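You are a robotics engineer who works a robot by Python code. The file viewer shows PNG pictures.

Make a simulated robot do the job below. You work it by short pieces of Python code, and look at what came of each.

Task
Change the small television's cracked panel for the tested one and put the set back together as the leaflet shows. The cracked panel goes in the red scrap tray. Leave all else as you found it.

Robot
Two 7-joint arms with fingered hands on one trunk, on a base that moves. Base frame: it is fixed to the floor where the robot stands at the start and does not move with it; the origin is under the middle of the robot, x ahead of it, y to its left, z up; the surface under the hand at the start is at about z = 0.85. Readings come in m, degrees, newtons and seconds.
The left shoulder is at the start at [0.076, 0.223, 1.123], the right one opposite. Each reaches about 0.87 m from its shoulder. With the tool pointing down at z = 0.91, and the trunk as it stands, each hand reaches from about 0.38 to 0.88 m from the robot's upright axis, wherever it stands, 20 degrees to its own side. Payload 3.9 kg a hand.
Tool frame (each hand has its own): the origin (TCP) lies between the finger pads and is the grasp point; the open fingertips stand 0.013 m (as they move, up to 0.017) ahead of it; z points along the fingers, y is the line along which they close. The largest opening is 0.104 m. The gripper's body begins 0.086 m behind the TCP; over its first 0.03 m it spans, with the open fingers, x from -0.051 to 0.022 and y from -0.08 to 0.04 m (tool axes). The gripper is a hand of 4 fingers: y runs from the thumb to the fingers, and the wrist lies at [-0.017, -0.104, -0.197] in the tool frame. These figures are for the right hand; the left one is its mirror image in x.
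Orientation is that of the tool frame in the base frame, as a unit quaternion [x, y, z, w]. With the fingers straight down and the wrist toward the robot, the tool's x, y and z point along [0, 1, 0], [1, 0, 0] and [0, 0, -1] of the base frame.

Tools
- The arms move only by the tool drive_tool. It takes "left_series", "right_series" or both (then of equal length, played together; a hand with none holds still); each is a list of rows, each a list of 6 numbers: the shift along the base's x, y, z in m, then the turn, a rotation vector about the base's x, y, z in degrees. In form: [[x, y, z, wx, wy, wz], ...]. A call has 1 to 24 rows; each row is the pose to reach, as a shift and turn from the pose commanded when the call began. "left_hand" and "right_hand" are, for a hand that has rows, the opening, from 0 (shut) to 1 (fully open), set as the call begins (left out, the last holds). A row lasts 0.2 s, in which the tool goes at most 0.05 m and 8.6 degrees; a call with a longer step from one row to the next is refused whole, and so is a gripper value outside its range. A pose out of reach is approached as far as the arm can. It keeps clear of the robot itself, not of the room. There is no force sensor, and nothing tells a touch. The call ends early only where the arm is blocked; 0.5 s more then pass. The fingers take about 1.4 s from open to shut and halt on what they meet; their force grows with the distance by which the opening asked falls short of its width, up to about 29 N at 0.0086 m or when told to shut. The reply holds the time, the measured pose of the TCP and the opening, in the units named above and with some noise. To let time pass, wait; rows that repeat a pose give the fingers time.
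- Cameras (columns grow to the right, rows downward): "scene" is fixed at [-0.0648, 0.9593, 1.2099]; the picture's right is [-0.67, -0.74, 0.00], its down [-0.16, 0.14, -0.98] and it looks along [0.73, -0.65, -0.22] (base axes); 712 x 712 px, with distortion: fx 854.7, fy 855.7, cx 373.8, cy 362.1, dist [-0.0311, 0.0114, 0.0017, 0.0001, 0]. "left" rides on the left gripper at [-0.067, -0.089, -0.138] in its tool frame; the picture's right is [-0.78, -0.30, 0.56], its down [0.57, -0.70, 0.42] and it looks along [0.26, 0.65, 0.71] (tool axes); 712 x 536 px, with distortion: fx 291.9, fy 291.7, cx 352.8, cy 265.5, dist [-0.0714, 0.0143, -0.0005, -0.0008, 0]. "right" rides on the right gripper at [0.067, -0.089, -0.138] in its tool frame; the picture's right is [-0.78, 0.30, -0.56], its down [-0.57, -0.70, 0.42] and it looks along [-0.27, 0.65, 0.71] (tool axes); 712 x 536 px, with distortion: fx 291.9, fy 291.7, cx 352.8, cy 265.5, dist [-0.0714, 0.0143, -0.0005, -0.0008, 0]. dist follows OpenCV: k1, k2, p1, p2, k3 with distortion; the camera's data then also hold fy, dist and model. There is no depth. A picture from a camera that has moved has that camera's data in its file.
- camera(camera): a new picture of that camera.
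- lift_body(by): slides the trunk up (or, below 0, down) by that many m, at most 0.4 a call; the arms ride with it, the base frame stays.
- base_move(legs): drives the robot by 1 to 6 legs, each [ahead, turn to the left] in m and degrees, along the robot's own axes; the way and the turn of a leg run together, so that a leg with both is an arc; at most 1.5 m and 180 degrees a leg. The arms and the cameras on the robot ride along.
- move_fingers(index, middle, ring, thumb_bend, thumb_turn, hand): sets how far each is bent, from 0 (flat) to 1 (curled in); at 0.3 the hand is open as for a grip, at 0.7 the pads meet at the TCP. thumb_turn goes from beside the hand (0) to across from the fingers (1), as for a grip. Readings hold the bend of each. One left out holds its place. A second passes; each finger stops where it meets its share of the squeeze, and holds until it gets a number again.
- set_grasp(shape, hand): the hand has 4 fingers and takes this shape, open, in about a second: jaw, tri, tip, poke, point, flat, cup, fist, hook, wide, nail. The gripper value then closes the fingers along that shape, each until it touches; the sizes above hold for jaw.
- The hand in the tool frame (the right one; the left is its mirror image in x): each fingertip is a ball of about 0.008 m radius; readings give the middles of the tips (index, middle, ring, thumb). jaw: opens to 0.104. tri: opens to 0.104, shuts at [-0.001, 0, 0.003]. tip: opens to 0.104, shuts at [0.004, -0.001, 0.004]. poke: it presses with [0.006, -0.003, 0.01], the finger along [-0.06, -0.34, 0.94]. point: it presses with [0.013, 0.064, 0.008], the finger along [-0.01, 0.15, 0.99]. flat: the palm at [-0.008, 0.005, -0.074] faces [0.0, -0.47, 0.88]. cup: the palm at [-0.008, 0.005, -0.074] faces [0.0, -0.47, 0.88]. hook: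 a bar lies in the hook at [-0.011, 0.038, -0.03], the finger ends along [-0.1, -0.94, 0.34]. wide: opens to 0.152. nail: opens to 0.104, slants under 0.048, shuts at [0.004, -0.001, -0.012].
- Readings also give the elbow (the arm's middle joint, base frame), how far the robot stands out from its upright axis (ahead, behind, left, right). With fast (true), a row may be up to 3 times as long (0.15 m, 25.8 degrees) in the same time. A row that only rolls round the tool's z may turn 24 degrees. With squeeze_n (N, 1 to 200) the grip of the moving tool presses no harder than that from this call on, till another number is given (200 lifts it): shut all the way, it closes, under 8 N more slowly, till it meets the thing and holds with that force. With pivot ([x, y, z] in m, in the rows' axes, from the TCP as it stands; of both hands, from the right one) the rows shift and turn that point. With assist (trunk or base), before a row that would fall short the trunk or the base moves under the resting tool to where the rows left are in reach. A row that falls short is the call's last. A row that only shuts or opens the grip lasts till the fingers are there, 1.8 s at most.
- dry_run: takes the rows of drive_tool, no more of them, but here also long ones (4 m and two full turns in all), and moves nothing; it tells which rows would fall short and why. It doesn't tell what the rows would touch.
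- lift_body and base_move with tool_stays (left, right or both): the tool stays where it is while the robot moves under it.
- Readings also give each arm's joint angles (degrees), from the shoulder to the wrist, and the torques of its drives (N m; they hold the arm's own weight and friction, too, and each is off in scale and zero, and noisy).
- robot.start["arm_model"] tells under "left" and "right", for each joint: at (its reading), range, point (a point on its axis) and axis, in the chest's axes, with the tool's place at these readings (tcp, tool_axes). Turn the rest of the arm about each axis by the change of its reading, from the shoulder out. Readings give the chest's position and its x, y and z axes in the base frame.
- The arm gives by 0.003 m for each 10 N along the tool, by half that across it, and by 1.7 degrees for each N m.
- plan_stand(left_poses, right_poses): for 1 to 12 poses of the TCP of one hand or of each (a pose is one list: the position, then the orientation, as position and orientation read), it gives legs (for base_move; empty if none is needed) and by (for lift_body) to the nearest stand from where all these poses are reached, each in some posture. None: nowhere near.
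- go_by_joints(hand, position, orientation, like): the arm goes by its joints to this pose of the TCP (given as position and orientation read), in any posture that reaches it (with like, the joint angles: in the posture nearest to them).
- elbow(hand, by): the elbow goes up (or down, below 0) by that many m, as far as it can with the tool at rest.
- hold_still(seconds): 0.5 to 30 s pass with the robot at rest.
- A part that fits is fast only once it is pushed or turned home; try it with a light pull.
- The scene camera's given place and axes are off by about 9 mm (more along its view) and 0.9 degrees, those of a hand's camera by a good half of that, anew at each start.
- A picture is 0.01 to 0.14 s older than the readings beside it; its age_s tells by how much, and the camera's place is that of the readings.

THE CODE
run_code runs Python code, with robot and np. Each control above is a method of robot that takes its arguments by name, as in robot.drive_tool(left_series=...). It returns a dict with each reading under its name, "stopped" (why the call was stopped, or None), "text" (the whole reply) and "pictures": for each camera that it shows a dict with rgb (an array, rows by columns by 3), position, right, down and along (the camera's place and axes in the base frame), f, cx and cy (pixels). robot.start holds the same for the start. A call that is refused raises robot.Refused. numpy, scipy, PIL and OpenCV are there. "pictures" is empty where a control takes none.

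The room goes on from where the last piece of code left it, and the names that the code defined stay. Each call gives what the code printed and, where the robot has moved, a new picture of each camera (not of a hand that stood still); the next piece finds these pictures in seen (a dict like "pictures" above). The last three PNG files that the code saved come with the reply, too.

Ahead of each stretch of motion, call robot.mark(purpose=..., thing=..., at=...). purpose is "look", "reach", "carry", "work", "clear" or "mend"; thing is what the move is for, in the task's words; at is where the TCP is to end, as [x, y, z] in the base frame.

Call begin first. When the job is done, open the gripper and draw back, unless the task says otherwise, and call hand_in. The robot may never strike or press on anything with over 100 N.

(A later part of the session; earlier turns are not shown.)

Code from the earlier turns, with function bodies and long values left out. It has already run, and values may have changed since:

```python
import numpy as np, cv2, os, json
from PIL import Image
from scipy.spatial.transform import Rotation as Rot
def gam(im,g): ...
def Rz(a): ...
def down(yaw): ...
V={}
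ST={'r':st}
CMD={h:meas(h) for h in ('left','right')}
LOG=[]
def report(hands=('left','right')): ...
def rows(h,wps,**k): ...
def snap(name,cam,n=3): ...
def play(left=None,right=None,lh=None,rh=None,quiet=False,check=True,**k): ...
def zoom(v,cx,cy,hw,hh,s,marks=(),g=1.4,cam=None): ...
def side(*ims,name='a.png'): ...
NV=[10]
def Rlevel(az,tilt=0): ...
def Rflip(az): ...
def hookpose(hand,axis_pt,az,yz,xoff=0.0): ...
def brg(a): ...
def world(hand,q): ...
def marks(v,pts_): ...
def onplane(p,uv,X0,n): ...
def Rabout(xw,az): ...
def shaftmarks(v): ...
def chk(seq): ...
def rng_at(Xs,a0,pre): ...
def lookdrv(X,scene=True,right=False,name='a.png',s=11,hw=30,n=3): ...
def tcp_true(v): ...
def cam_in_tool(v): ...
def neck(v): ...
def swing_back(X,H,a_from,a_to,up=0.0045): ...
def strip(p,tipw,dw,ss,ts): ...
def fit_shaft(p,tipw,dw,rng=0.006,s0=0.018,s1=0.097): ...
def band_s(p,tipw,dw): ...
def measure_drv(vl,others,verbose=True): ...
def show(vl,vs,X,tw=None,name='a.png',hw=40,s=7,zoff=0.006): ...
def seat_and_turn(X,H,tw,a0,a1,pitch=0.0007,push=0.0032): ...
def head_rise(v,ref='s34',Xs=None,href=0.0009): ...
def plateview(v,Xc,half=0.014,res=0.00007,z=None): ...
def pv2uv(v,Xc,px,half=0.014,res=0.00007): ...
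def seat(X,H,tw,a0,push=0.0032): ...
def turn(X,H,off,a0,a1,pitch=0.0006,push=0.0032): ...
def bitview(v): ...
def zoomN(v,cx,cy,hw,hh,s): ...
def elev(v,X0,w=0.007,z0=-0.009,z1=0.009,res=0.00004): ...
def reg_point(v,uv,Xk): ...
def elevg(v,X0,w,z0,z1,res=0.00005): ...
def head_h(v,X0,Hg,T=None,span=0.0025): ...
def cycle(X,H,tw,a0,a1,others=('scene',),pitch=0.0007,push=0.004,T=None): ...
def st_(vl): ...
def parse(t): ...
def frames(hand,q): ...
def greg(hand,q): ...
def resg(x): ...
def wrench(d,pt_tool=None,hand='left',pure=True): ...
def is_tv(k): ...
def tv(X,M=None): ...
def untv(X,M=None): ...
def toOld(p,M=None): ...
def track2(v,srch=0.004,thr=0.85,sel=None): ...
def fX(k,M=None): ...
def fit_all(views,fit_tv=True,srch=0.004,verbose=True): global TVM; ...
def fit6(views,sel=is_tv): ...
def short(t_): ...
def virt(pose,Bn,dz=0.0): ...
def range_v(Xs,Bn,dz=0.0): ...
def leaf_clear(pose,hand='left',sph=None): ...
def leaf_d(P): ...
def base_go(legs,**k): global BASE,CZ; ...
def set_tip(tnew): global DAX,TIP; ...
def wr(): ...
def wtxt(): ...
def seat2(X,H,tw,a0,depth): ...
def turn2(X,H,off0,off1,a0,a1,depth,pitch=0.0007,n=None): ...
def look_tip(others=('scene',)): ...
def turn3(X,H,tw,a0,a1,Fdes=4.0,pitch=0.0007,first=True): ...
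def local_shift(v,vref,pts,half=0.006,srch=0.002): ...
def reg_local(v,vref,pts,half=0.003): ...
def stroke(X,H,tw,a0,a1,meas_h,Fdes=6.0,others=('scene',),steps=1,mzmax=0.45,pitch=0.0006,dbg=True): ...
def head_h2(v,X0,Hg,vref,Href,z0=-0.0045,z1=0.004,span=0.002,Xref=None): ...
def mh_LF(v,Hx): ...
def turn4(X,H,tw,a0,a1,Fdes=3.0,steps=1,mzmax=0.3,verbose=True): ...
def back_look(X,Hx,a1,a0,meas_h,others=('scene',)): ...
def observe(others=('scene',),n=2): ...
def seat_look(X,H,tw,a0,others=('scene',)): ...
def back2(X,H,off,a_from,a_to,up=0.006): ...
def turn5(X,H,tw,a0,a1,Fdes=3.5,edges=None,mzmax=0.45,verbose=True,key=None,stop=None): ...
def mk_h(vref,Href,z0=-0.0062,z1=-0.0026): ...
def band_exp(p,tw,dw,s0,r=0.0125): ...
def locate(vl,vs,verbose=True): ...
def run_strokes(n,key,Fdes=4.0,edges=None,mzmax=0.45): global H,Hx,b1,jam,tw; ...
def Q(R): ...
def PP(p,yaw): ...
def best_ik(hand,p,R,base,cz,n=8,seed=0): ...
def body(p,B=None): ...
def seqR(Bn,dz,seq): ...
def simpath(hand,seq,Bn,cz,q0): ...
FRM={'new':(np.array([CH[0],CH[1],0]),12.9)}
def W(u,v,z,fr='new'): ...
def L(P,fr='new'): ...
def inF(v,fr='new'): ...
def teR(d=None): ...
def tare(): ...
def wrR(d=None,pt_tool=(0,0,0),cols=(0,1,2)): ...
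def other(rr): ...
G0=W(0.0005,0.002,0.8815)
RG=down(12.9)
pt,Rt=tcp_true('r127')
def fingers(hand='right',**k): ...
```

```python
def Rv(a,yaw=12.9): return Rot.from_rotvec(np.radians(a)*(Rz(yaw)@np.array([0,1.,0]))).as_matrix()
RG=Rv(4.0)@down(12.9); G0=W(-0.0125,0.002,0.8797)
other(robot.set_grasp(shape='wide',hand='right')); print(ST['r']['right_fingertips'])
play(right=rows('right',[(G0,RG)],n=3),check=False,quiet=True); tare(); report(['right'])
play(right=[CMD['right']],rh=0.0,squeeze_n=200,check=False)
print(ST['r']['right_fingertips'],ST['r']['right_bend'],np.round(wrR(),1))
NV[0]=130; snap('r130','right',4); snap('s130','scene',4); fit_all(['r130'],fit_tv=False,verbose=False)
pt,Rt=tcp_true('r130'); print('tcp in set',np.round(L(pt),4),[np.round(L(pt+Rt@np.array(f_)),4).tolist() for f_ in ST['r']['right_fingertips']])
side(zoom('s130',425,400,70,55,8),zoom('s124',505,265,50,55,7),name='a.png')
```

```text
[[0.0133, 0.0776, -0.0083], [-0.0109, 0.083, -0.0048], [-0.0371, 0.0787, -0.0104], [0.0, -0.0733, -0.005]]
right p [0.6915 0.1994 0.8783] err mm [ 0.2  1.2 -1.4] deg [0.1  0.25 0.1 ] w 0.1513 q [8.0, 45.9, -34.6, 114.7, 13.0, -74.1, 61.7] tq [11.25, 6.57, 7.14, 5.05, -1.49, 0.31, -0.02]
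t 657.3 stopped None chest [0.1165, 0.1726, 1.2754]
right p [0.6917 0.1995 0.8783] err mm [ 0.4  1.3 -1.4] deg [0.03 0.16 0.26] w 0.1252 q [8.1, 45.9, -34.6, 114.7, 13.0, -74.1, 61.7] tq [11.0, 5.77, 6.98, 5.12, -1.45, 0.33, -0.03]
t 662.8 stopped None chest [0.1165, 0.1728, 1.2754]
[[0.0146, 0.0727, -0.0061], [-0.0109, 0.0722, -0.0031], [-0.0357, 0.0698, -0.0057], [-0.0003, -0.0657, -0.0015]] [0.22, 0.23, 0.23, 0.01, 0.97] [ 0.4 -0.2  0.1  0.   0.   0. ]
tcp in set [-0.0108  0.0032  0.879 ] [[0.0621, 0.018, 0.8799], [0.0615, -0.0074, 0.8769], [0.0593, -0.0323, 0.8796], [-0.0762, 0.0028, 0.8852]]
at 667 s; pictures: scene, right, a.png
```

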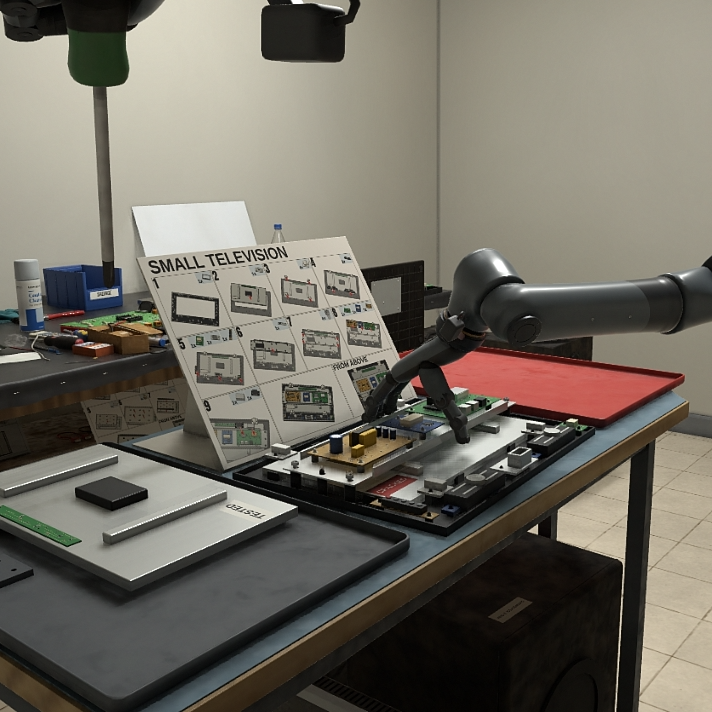

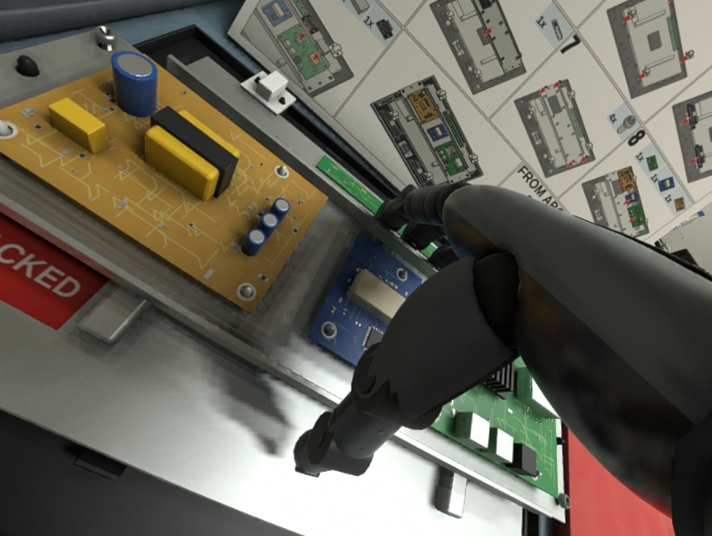

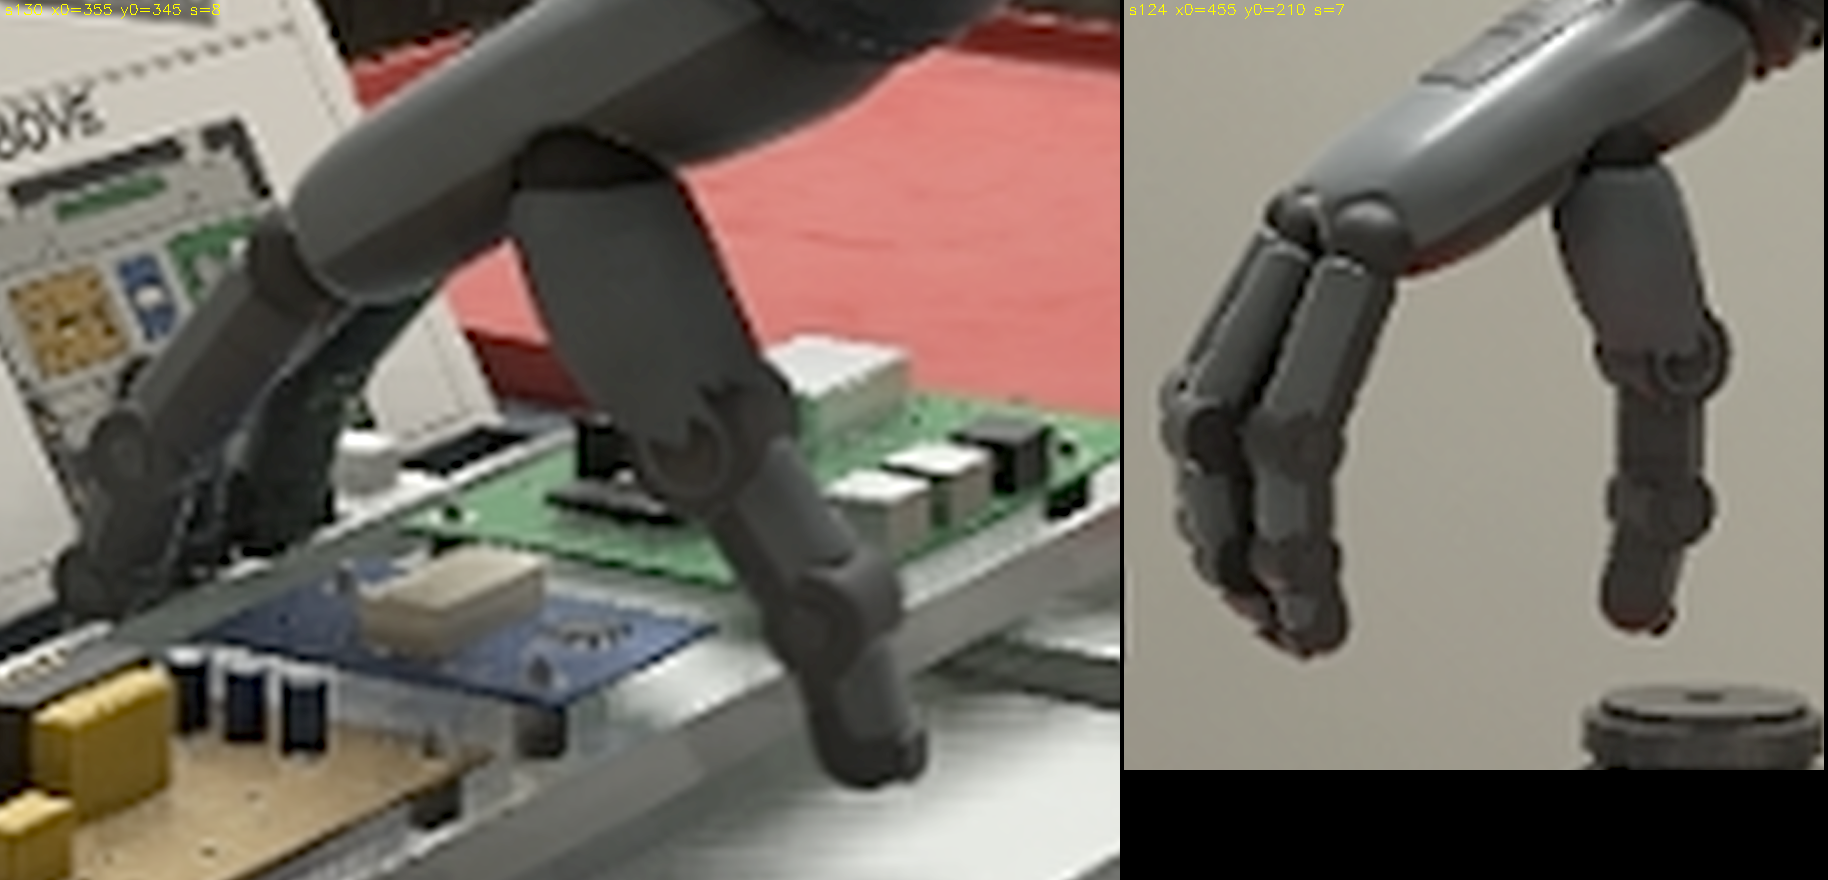

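```python
print(LOG[-1])
snap('l130','left',1); snap('s130b','scene',1); snap('r130b','right',1)
side(gam(V['l124']['rgb'],1.3),gam(V['l130']['rgb'],1.3),name='a.png')
side(gam(V['s130b']['rgb'],1.2),gam(V['r130b']['rgb'],1.3),name='b.png')
```

```text
time_s: 662.8
left_position: [0.3494, 0.8479, 1.3029]
left_orientation: [0.688, 0.298, 0.568, -0.341]
left_width: 0.0135
left_shape: fingers
left_bend: [0.99, 0.99, 0.98, 1.0, 0.99]
left_fingertips: [[-0.0083, -0.0035, -0.0537], [0.0105, -0.0093, -0.0549], [0.031, -0.0061, -0.0588], [-0.0053, -0.0111, -0.027]]
left_joint angles: [120.5, 144.1, -121.9, 116.0, -43.9, 20.8, 39.5]
left_joint torques: [4.12, -6.06, 9.44, 0.22, 0.92, -0.73, 0.08]
left_elbow: [-0.136, 0.5804, 1.2889]
right_position: [0.6917, 0.1995, 0.8783]
right_orientation: [0.621, 0.783, -0.028, -0.023]
right_width: 0.1252
right_shape: wide
right_bend: [0.22, 0.23, 0.23, 0.01, 0.97]
right_fingertips: [[0.0146, 0.0727, -0.0061], [-0.0109, 0.0722, -0.0031], [-0.0357, 0.0698, -0.0057], [-0.0003, -0.0657, -0.0015]]
right_joint angles: [8.1, 45.9, -34.6, 114.7, 13.0, -74.1, 61.7]
right_joint torques: [11.0, 5.77, 6.98, 5.12, -1.45, 0.33, -0.03]
right_elbow: [0.4252, -0.1349, 1.0684]
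right joints allow a turn about the tool's z of: [80.0, -230.0]
trunk travel left (down, up): [-0.729, 0.211]
robot x, y, heading: [0.1183, 0.1687, 27.3]
stands out: [0.608, 0.241, 0.591, 0.497]
chest position: [0.1165, 0.1728, 1.2754]
chest axes: [[0.889, 0.458, -0.0002], [-0.458, 0.889, -0.0002], [0.0001, 0.0002, 1.0]]
at 669 s; pictures: a.png, b.png
```

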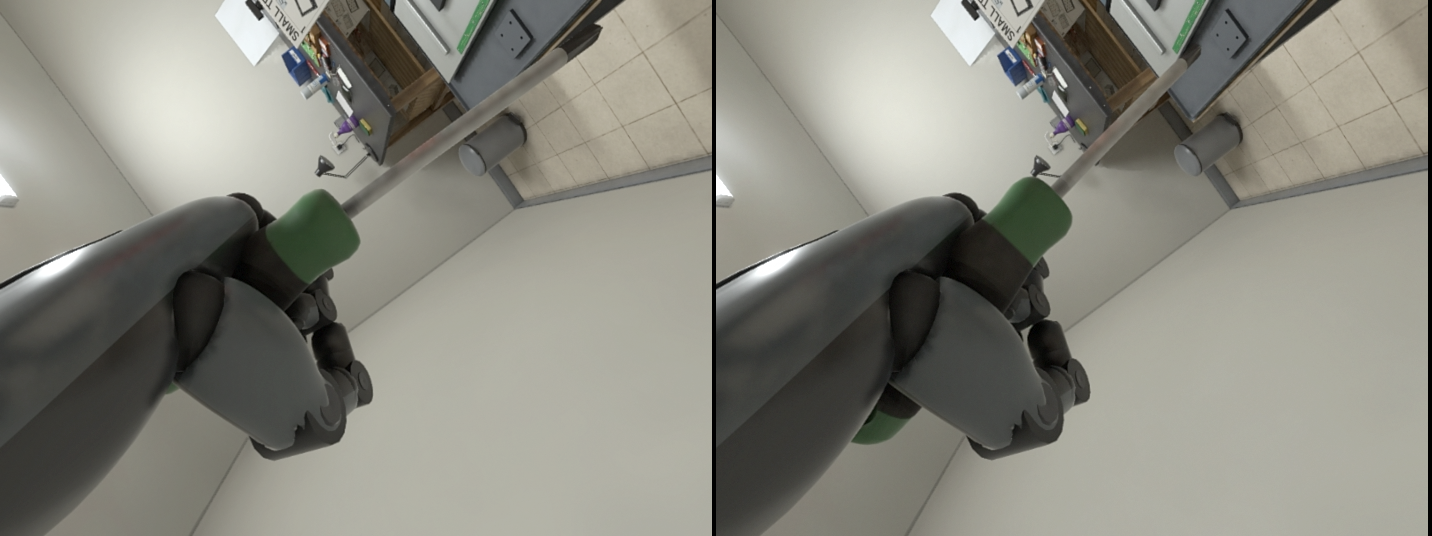

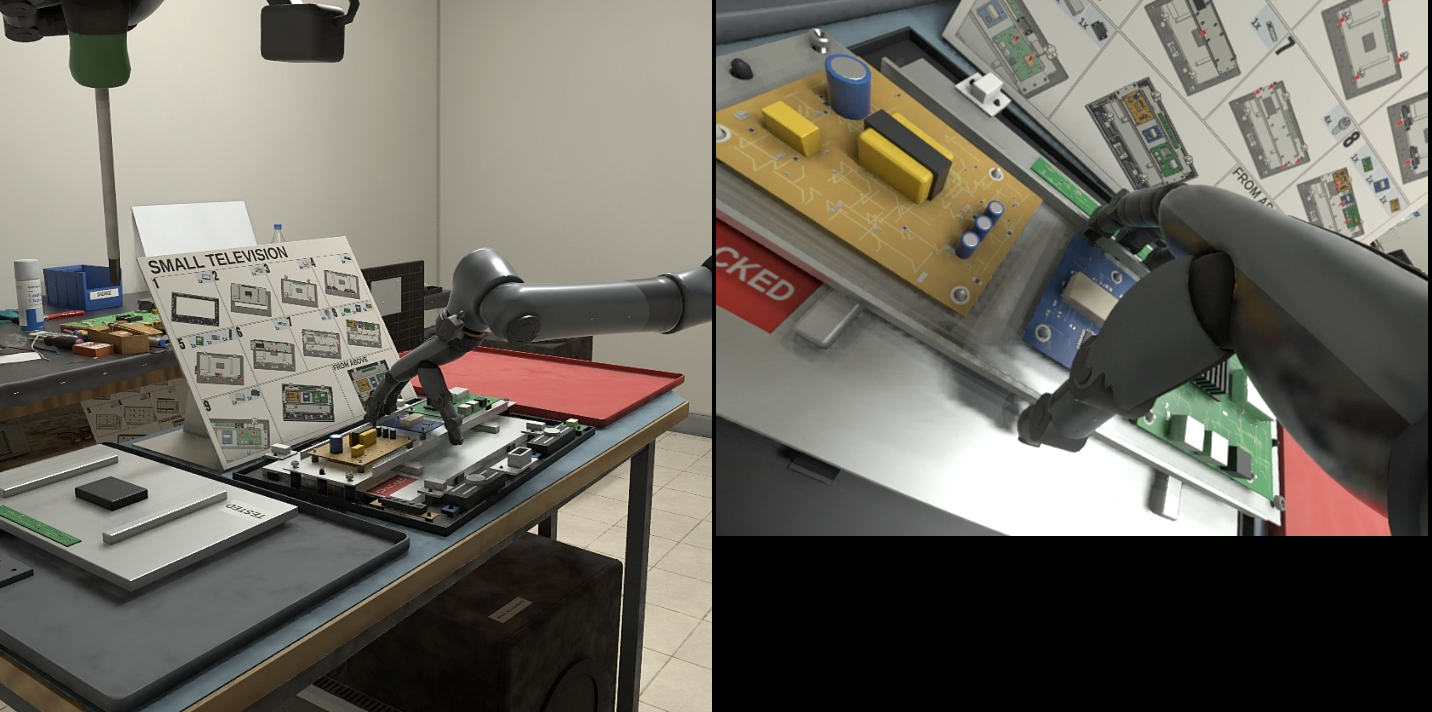

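```python
other(robot.hold_still(seconds=1.5)); rr=ST['r']
print(rr['time_s'],rr['right_fingertips'],rr['right_bend'],rr['right_width'],np.round(wrR(),1),rr['left_bend']); report(['right'])
NV[0]=131; snap('r131','right',1); snap('s131','scene',1); snap('l131','left',1)
side(zoom('s131',425,400,70,55,8),gam(V['l131']['rgb'],1.3),name='a.png')
```

```text
670.2 [[0.0128, 0.0658, -0.0014], [-0.0102, 0.0651, 0.0005], [-0.0344, 0.0669, -0.0039], [0.0, -0.0522, 0.0016]] [0.28, 0.27, 0.26, 0.39, 0.98] 0.1013 [4.6 1.  1.3 0.  0.  0. ] [0.99, 1.0, 1.0, 1.0, 0.99]
right p [0.6941 0.1997 0.8791] err mm [ 2.8  1.5 -0.6] deg [ 0.33 -0.37  0.09] w 0.1013 q [8.0, 45.9, -34.5, 114.8, 12.6, -73.8, 61.8] tq [9.01, 5.23, 5.32, 5.1, -0.64, -0.11, -0.15]
t 670.2 stopped None chest [0.1169, 0.1729, 1.2754]
at 670 s; pictures: scene, right, a.png
```

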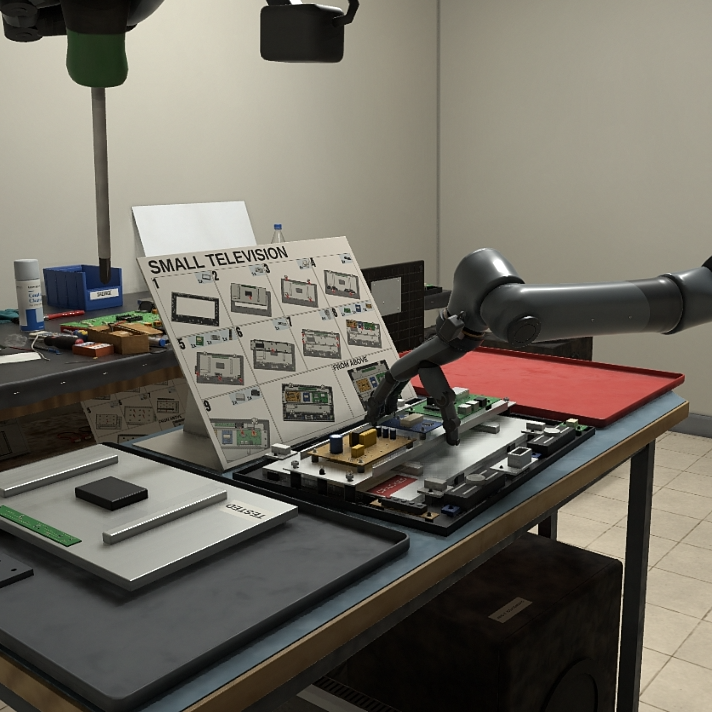

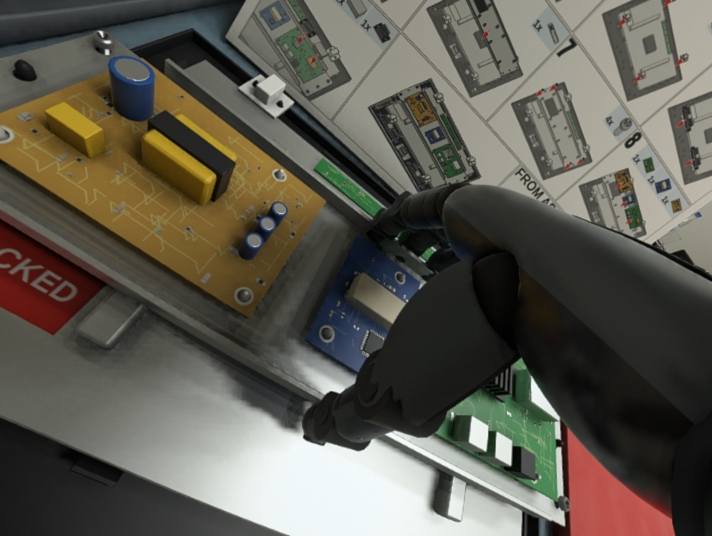

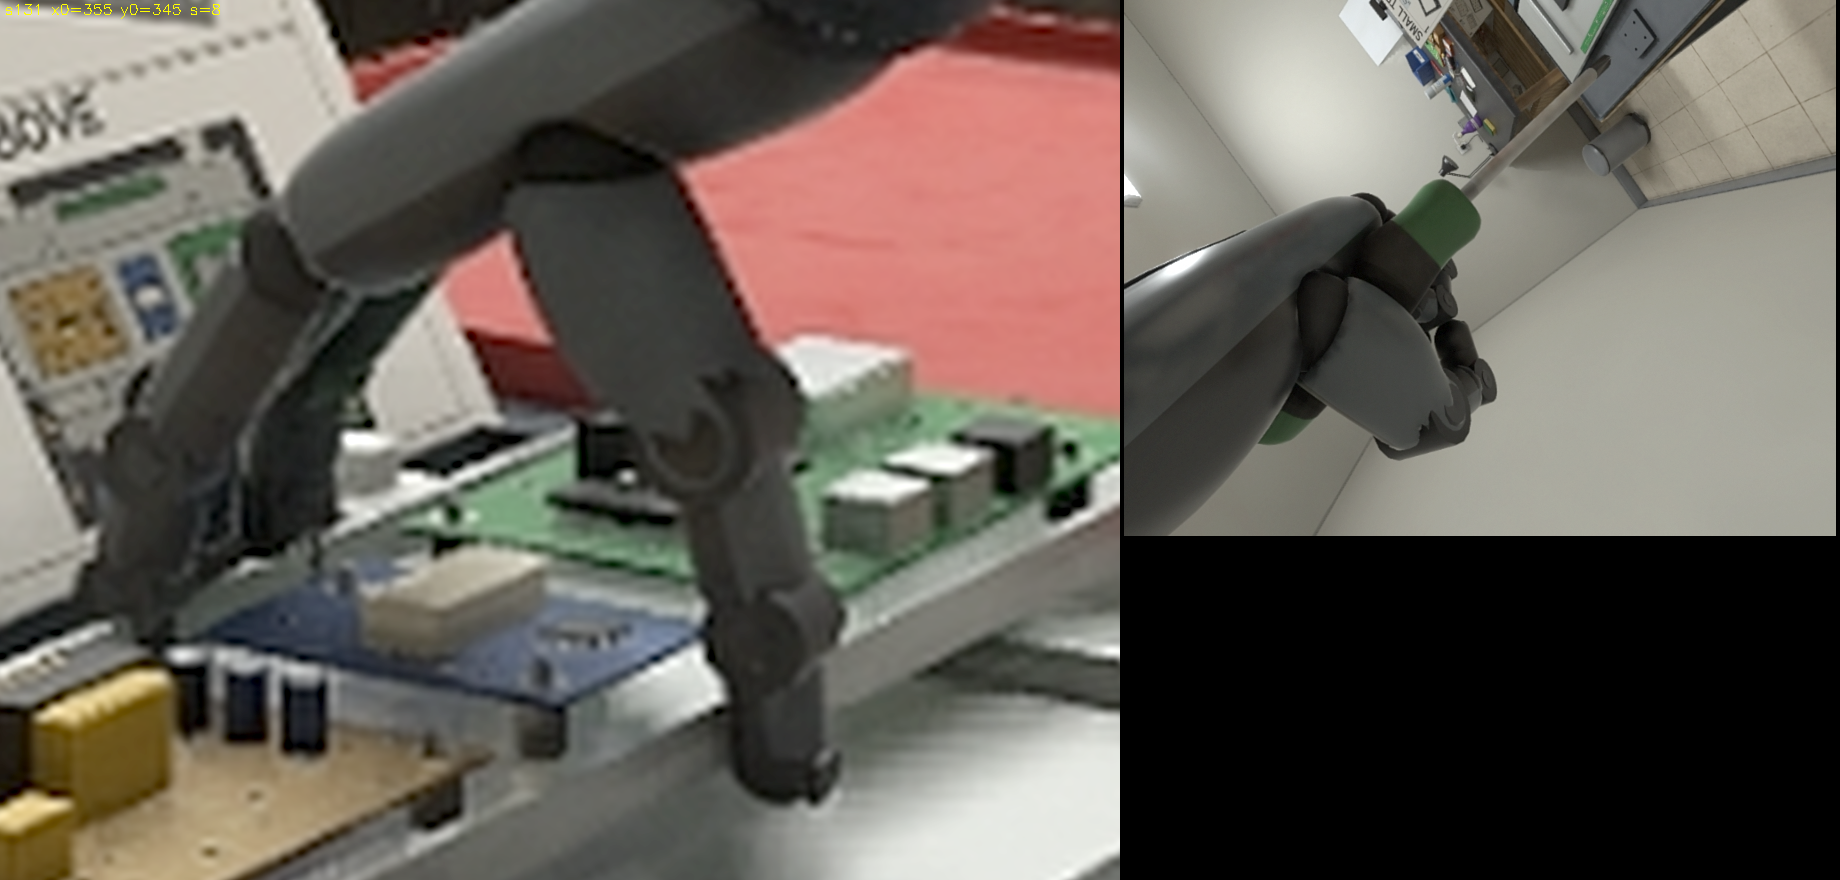

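```python
robot.mark(purpose='carry',thing='chassis',at=[0.50,0.59,0.867])
G1=G0+[0.0028,0.0005,0]
play(right=[(G1+[0,0,dz],RG) for dz in(0.0005,0.003,0.006,0.0085,0.010)],check=False)
print(ST['r']['right_fingertips'],np.round(wrR(),1))
NV[0]=132; snap('r132','right',2); snap('s132','scene',2); fit_all(['r132'],fit_tv=False,verbose=False)
side(zoom('s131',320,475,60,30,8),zoom('s132',320,475,60,30,8),name='a.png')
side(zoom('s131',480,420,60,35,8),zoom('s132',480,420,60,35,8),name='b.png')
```

```text
right p [0.6927 0.1992 0.8874] err mm [-1.4  0.5 -2.3] deg [0.03 0.16 0.1 ] w 0.1009 q [8.6, 46.1, -33.9, 115.6, 14.1, -75.4, 61.2] tq [12.33, 6.17, 9.49, 7.17, -1.99, 0.63, 0.06]
t 671.7 stopped None chest [0.1175, 0.1743, 1.2761]
[[0.0128, 0.0658, -0.0014], [-0.0102, 0.0651, 0.0005], [-0.0349, 0.0657, -0.0038], [0.0008, -0.0526, 0.002]] [ 1.3 -0.1 -6.1  0.   0.   0. ]
at 672 s; pictures: scene, right, a.png, b.png
```

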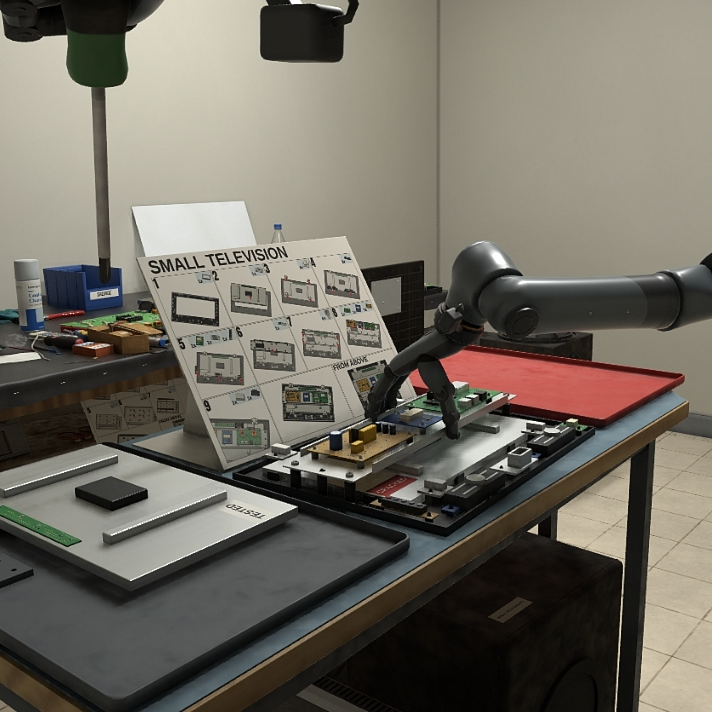

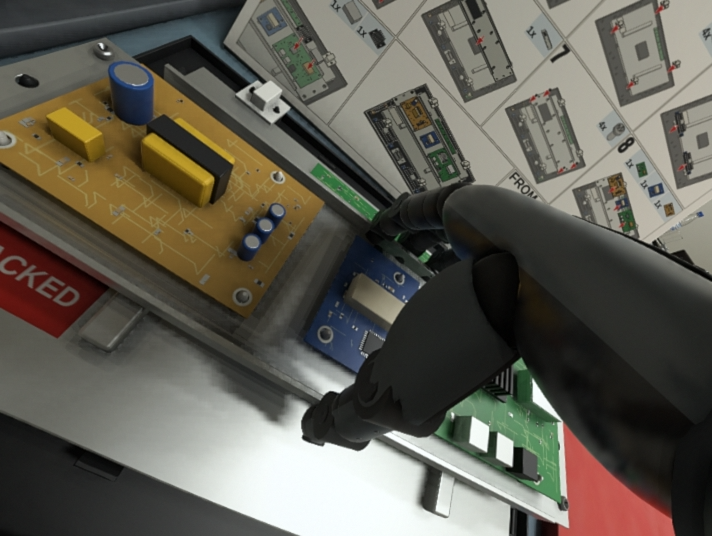

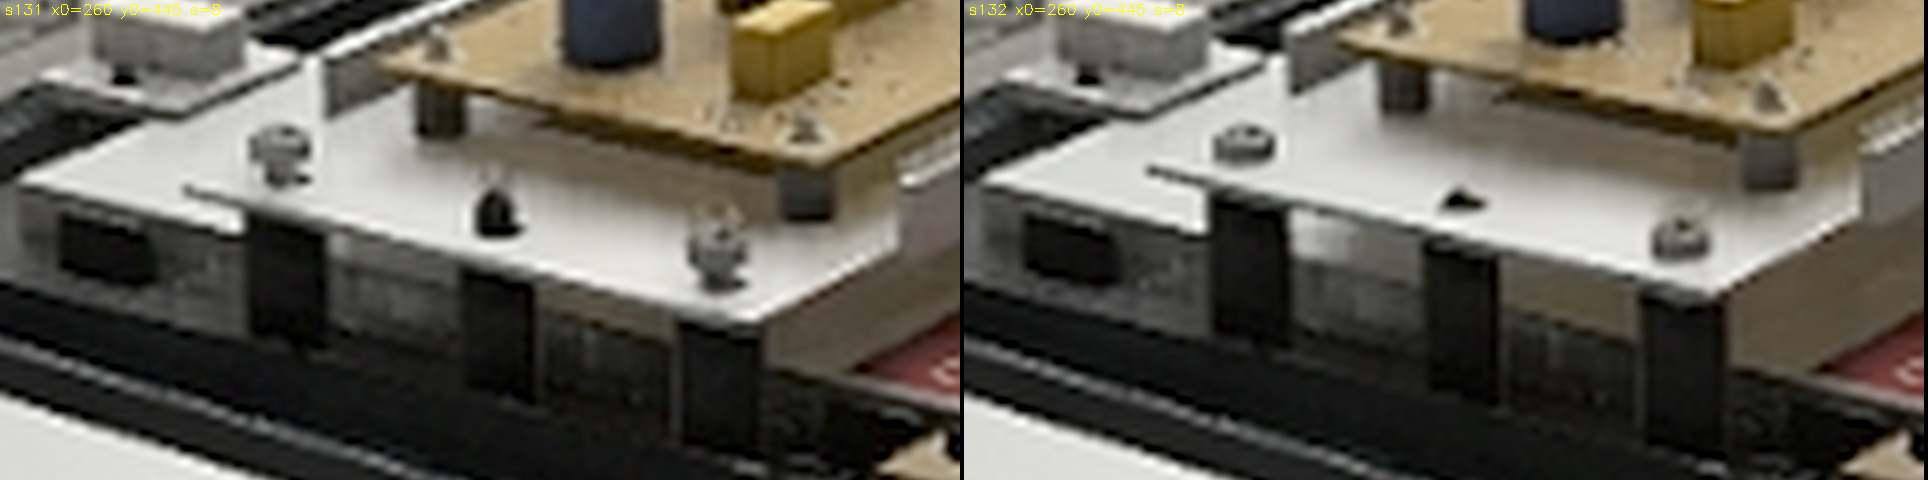

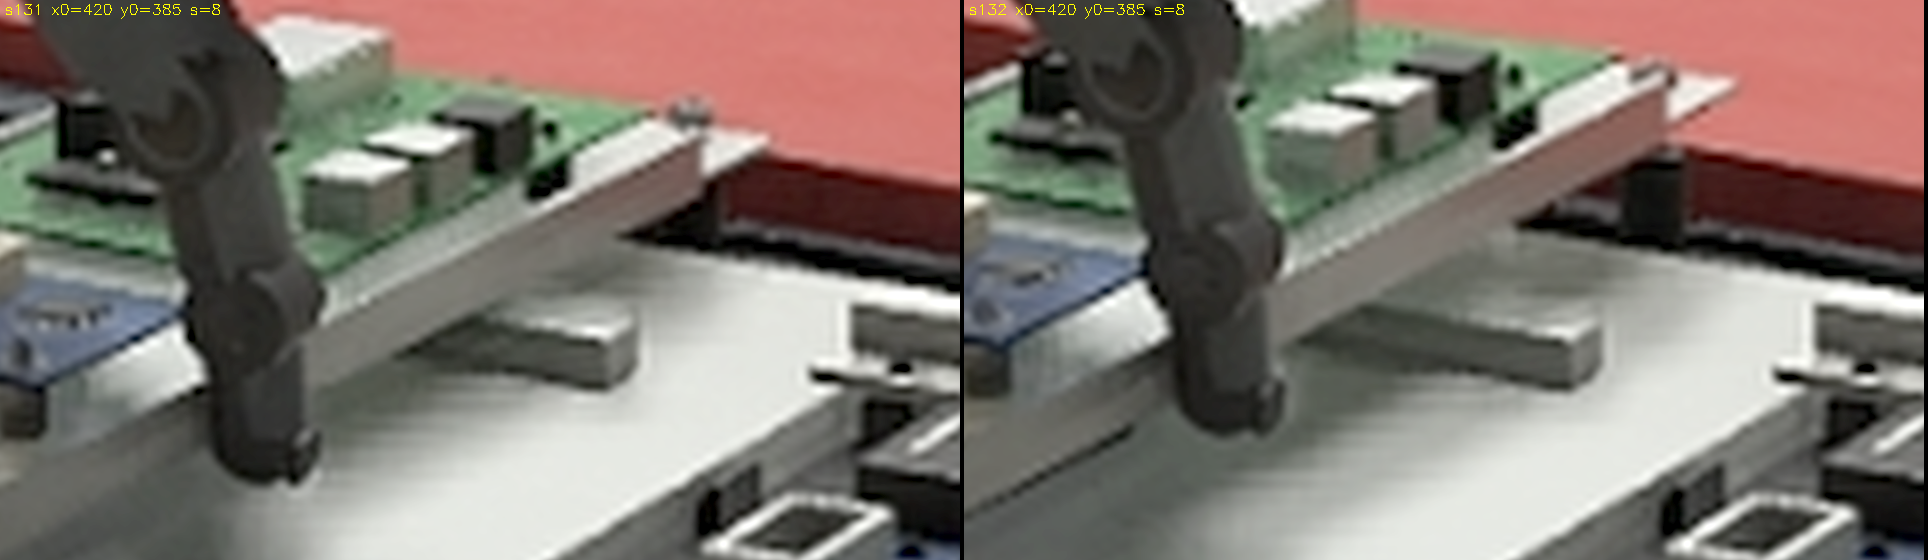

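```python
def Ru(a,yaw=12.9): return Rot.from_rotvec(np.radians(a)*(Rz(yaw)@np.array([1.,0,0]))).as_matrix()
play(right=[(G1+[0,0,dz],Ru(a)@RG) for dz,a in((0.012,0.4),(0.015,0.8),(0.018,0.9),(0.022,0.9),(0.027,0.9),(0.031,0.9))],check=False)
print(ST['r']['right_fingertips'],np.round(wrR(),1))
NV[0]=133; snap('r133','right',2); snap('s133','scene',3); fit_all(['r133'],fit_tv=False,verbose=False)
side(zoom('s133',320,462,60,38,12),name='a.png')
side(zoom('s133',480,405,60,38,12),name='b.png')
```

```text
right p [0.6946 0.1985 0.9098] err mm [ 0.5 -0.2 -0.9] deg [-0.22  0.2   0.08] w 0.1012 q [8.9, 47.1, -31.6, 118.5, 16.5, -77.9, 60.5] tq [13.39, 6.35, 8.72, 5.82, -2.14, 0.79, 0.05]
t 673.5 stopped None chest [0.1175, 0.1743, 1.2761]
[[0.0128, 0.0658, -0.0014], [-0.0102, 0.0651, 0.0005], [-0.0356, 0.0668, -0.0037], [0.0008, -0.0526, 0.002]] [-1.6 -0.9 -3.2  0.   0.   0. ]
at 673 s; pictures: scene, right, a.png, b.png
```

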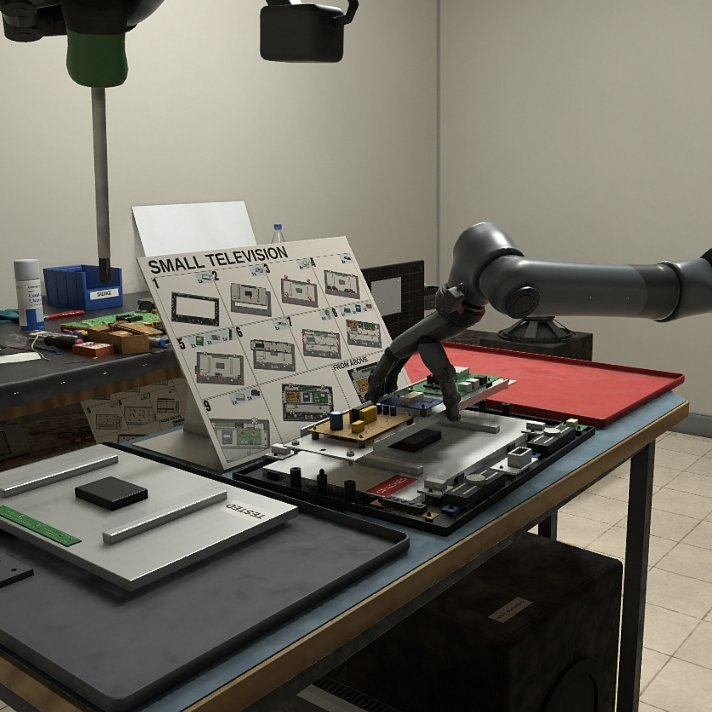

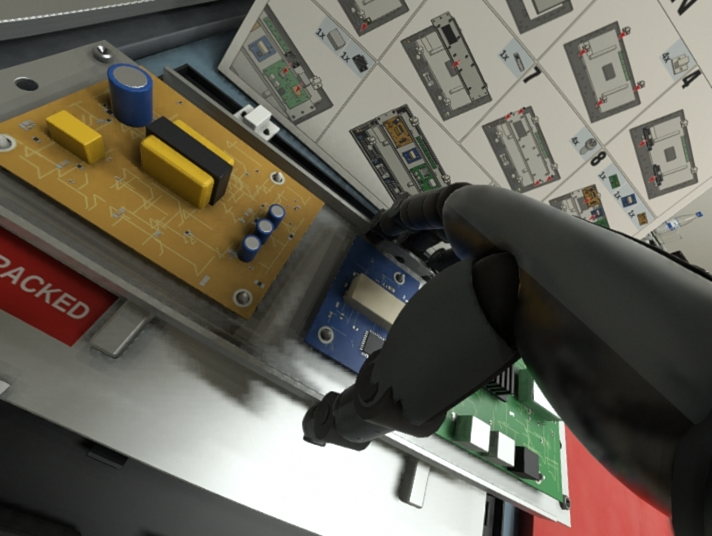

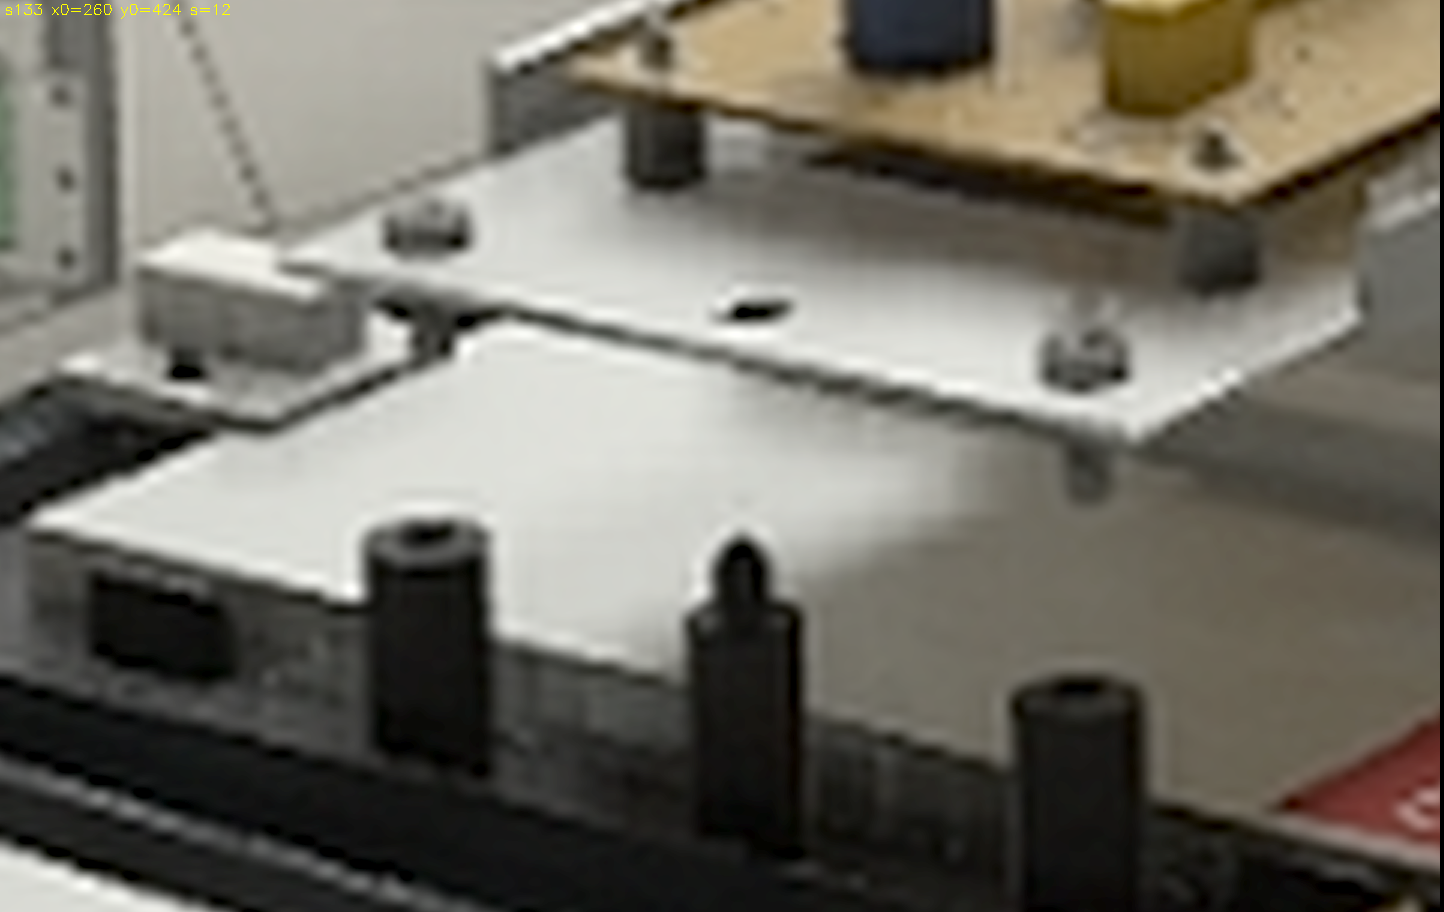

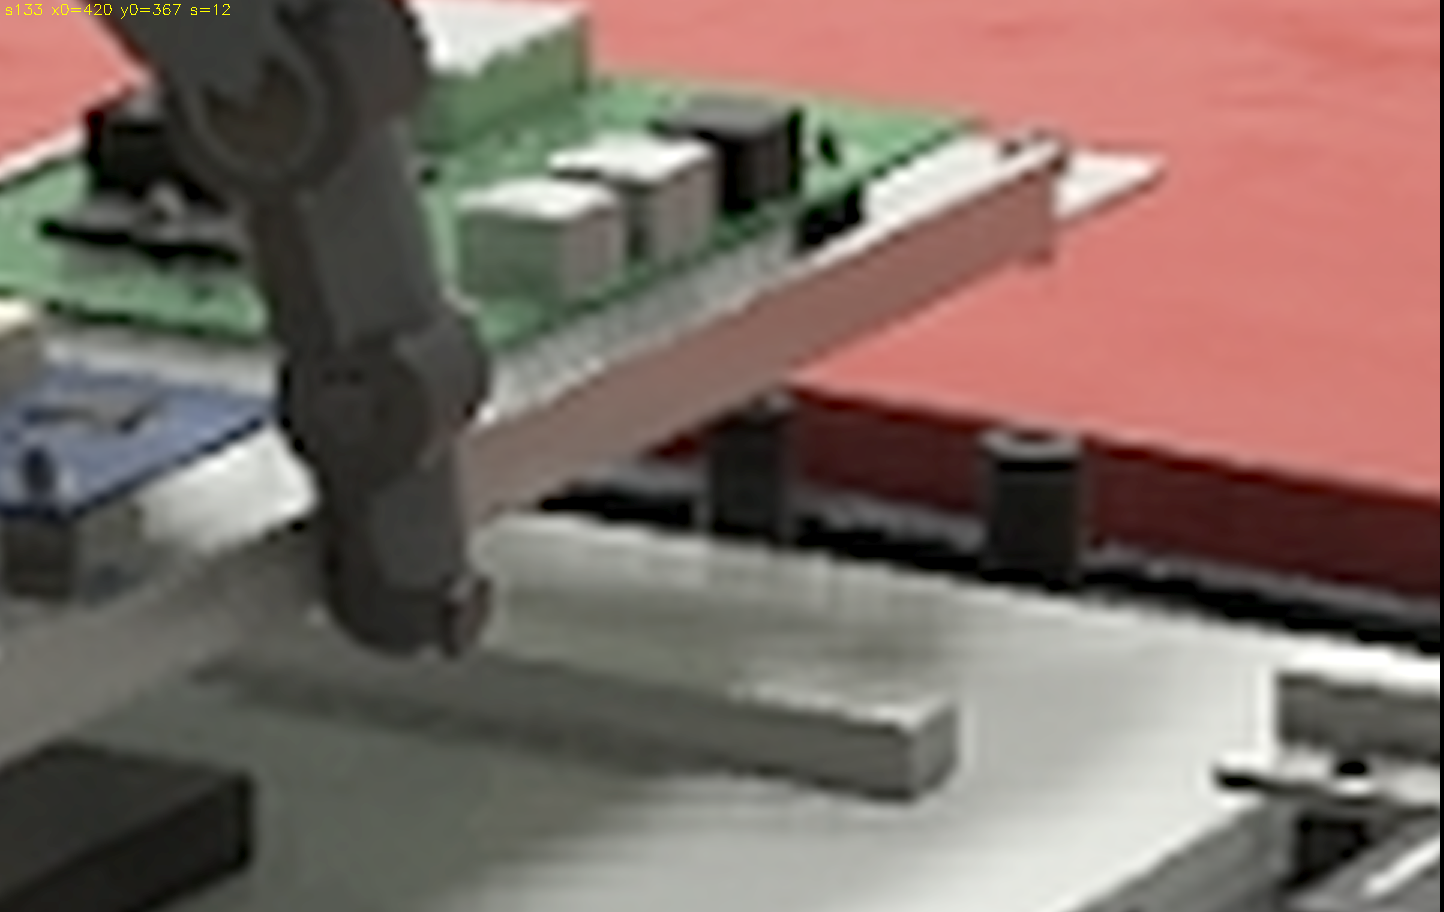

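```python
FRM['tray']=(np.array([0.460,0.585,0]),8.9)
RS=Ru(1.9,8.9)@Rv(3.2,8.9)@down(8.9); PS=W(0.0425,0.0075,0.8665,'tray'); print(PS)
Rm=Ru(1.7,11)@Rv(4,11)@down(11)
path=rows('right',[(np.array([0.675,0.215,0.935]),Ru(1.6)@RG,0.018),(np.array([0.575,0.37,0.94]),Rm,0.034),(PS+[0.004,-0.03,0.06],RS,0.034),(PS+[0,0,0.03],RS,0.018),(PS+[0,0,0.02],RS,0.008)],rnd=0.9)
play(right=path)
print(ST['r']['right_fingertips'],np.round(wrR(),1))
NV[0]=134; snap('r134','right',2); snap('s134','scene',2); fit_all(['r134'],fit_tv=False,verbose=False,srch=0.004)
Image.fromarray(gam(V['s134']['rgb'],1.4)[430:712,0:470]).resize((1880,1128),Image.LANCZOS).save('a.png')
```

```text
[0.50082797 0.59898489 0.8665    ]
right p [0.5001 0.5998 0.8863] err mm [-0.7  0.8 -0.2] deg [0.06 0.15 0.38] w 0.1018 q [62.3, -7.3, -79.9, 60.7, 26.2, -83.8, 105.2] tq [17.34, -1.79, 7.41, 3.57, -2.3, -0.1, -0.05]
t 678.5 stopped None chest [0.1177, 0.1742, 1.2781]
[[0.0132, 0.066, -0.0017], [-0.0102, 0.0651, 0.0005], [-0.0356, 0.0668, -0.0037], [-0.0006, -0.052, 0.0017]] [ 1.3  0.6 -5.8  0.   0.   0. ]
at 679 s; pictures: scene, right, a.png
```

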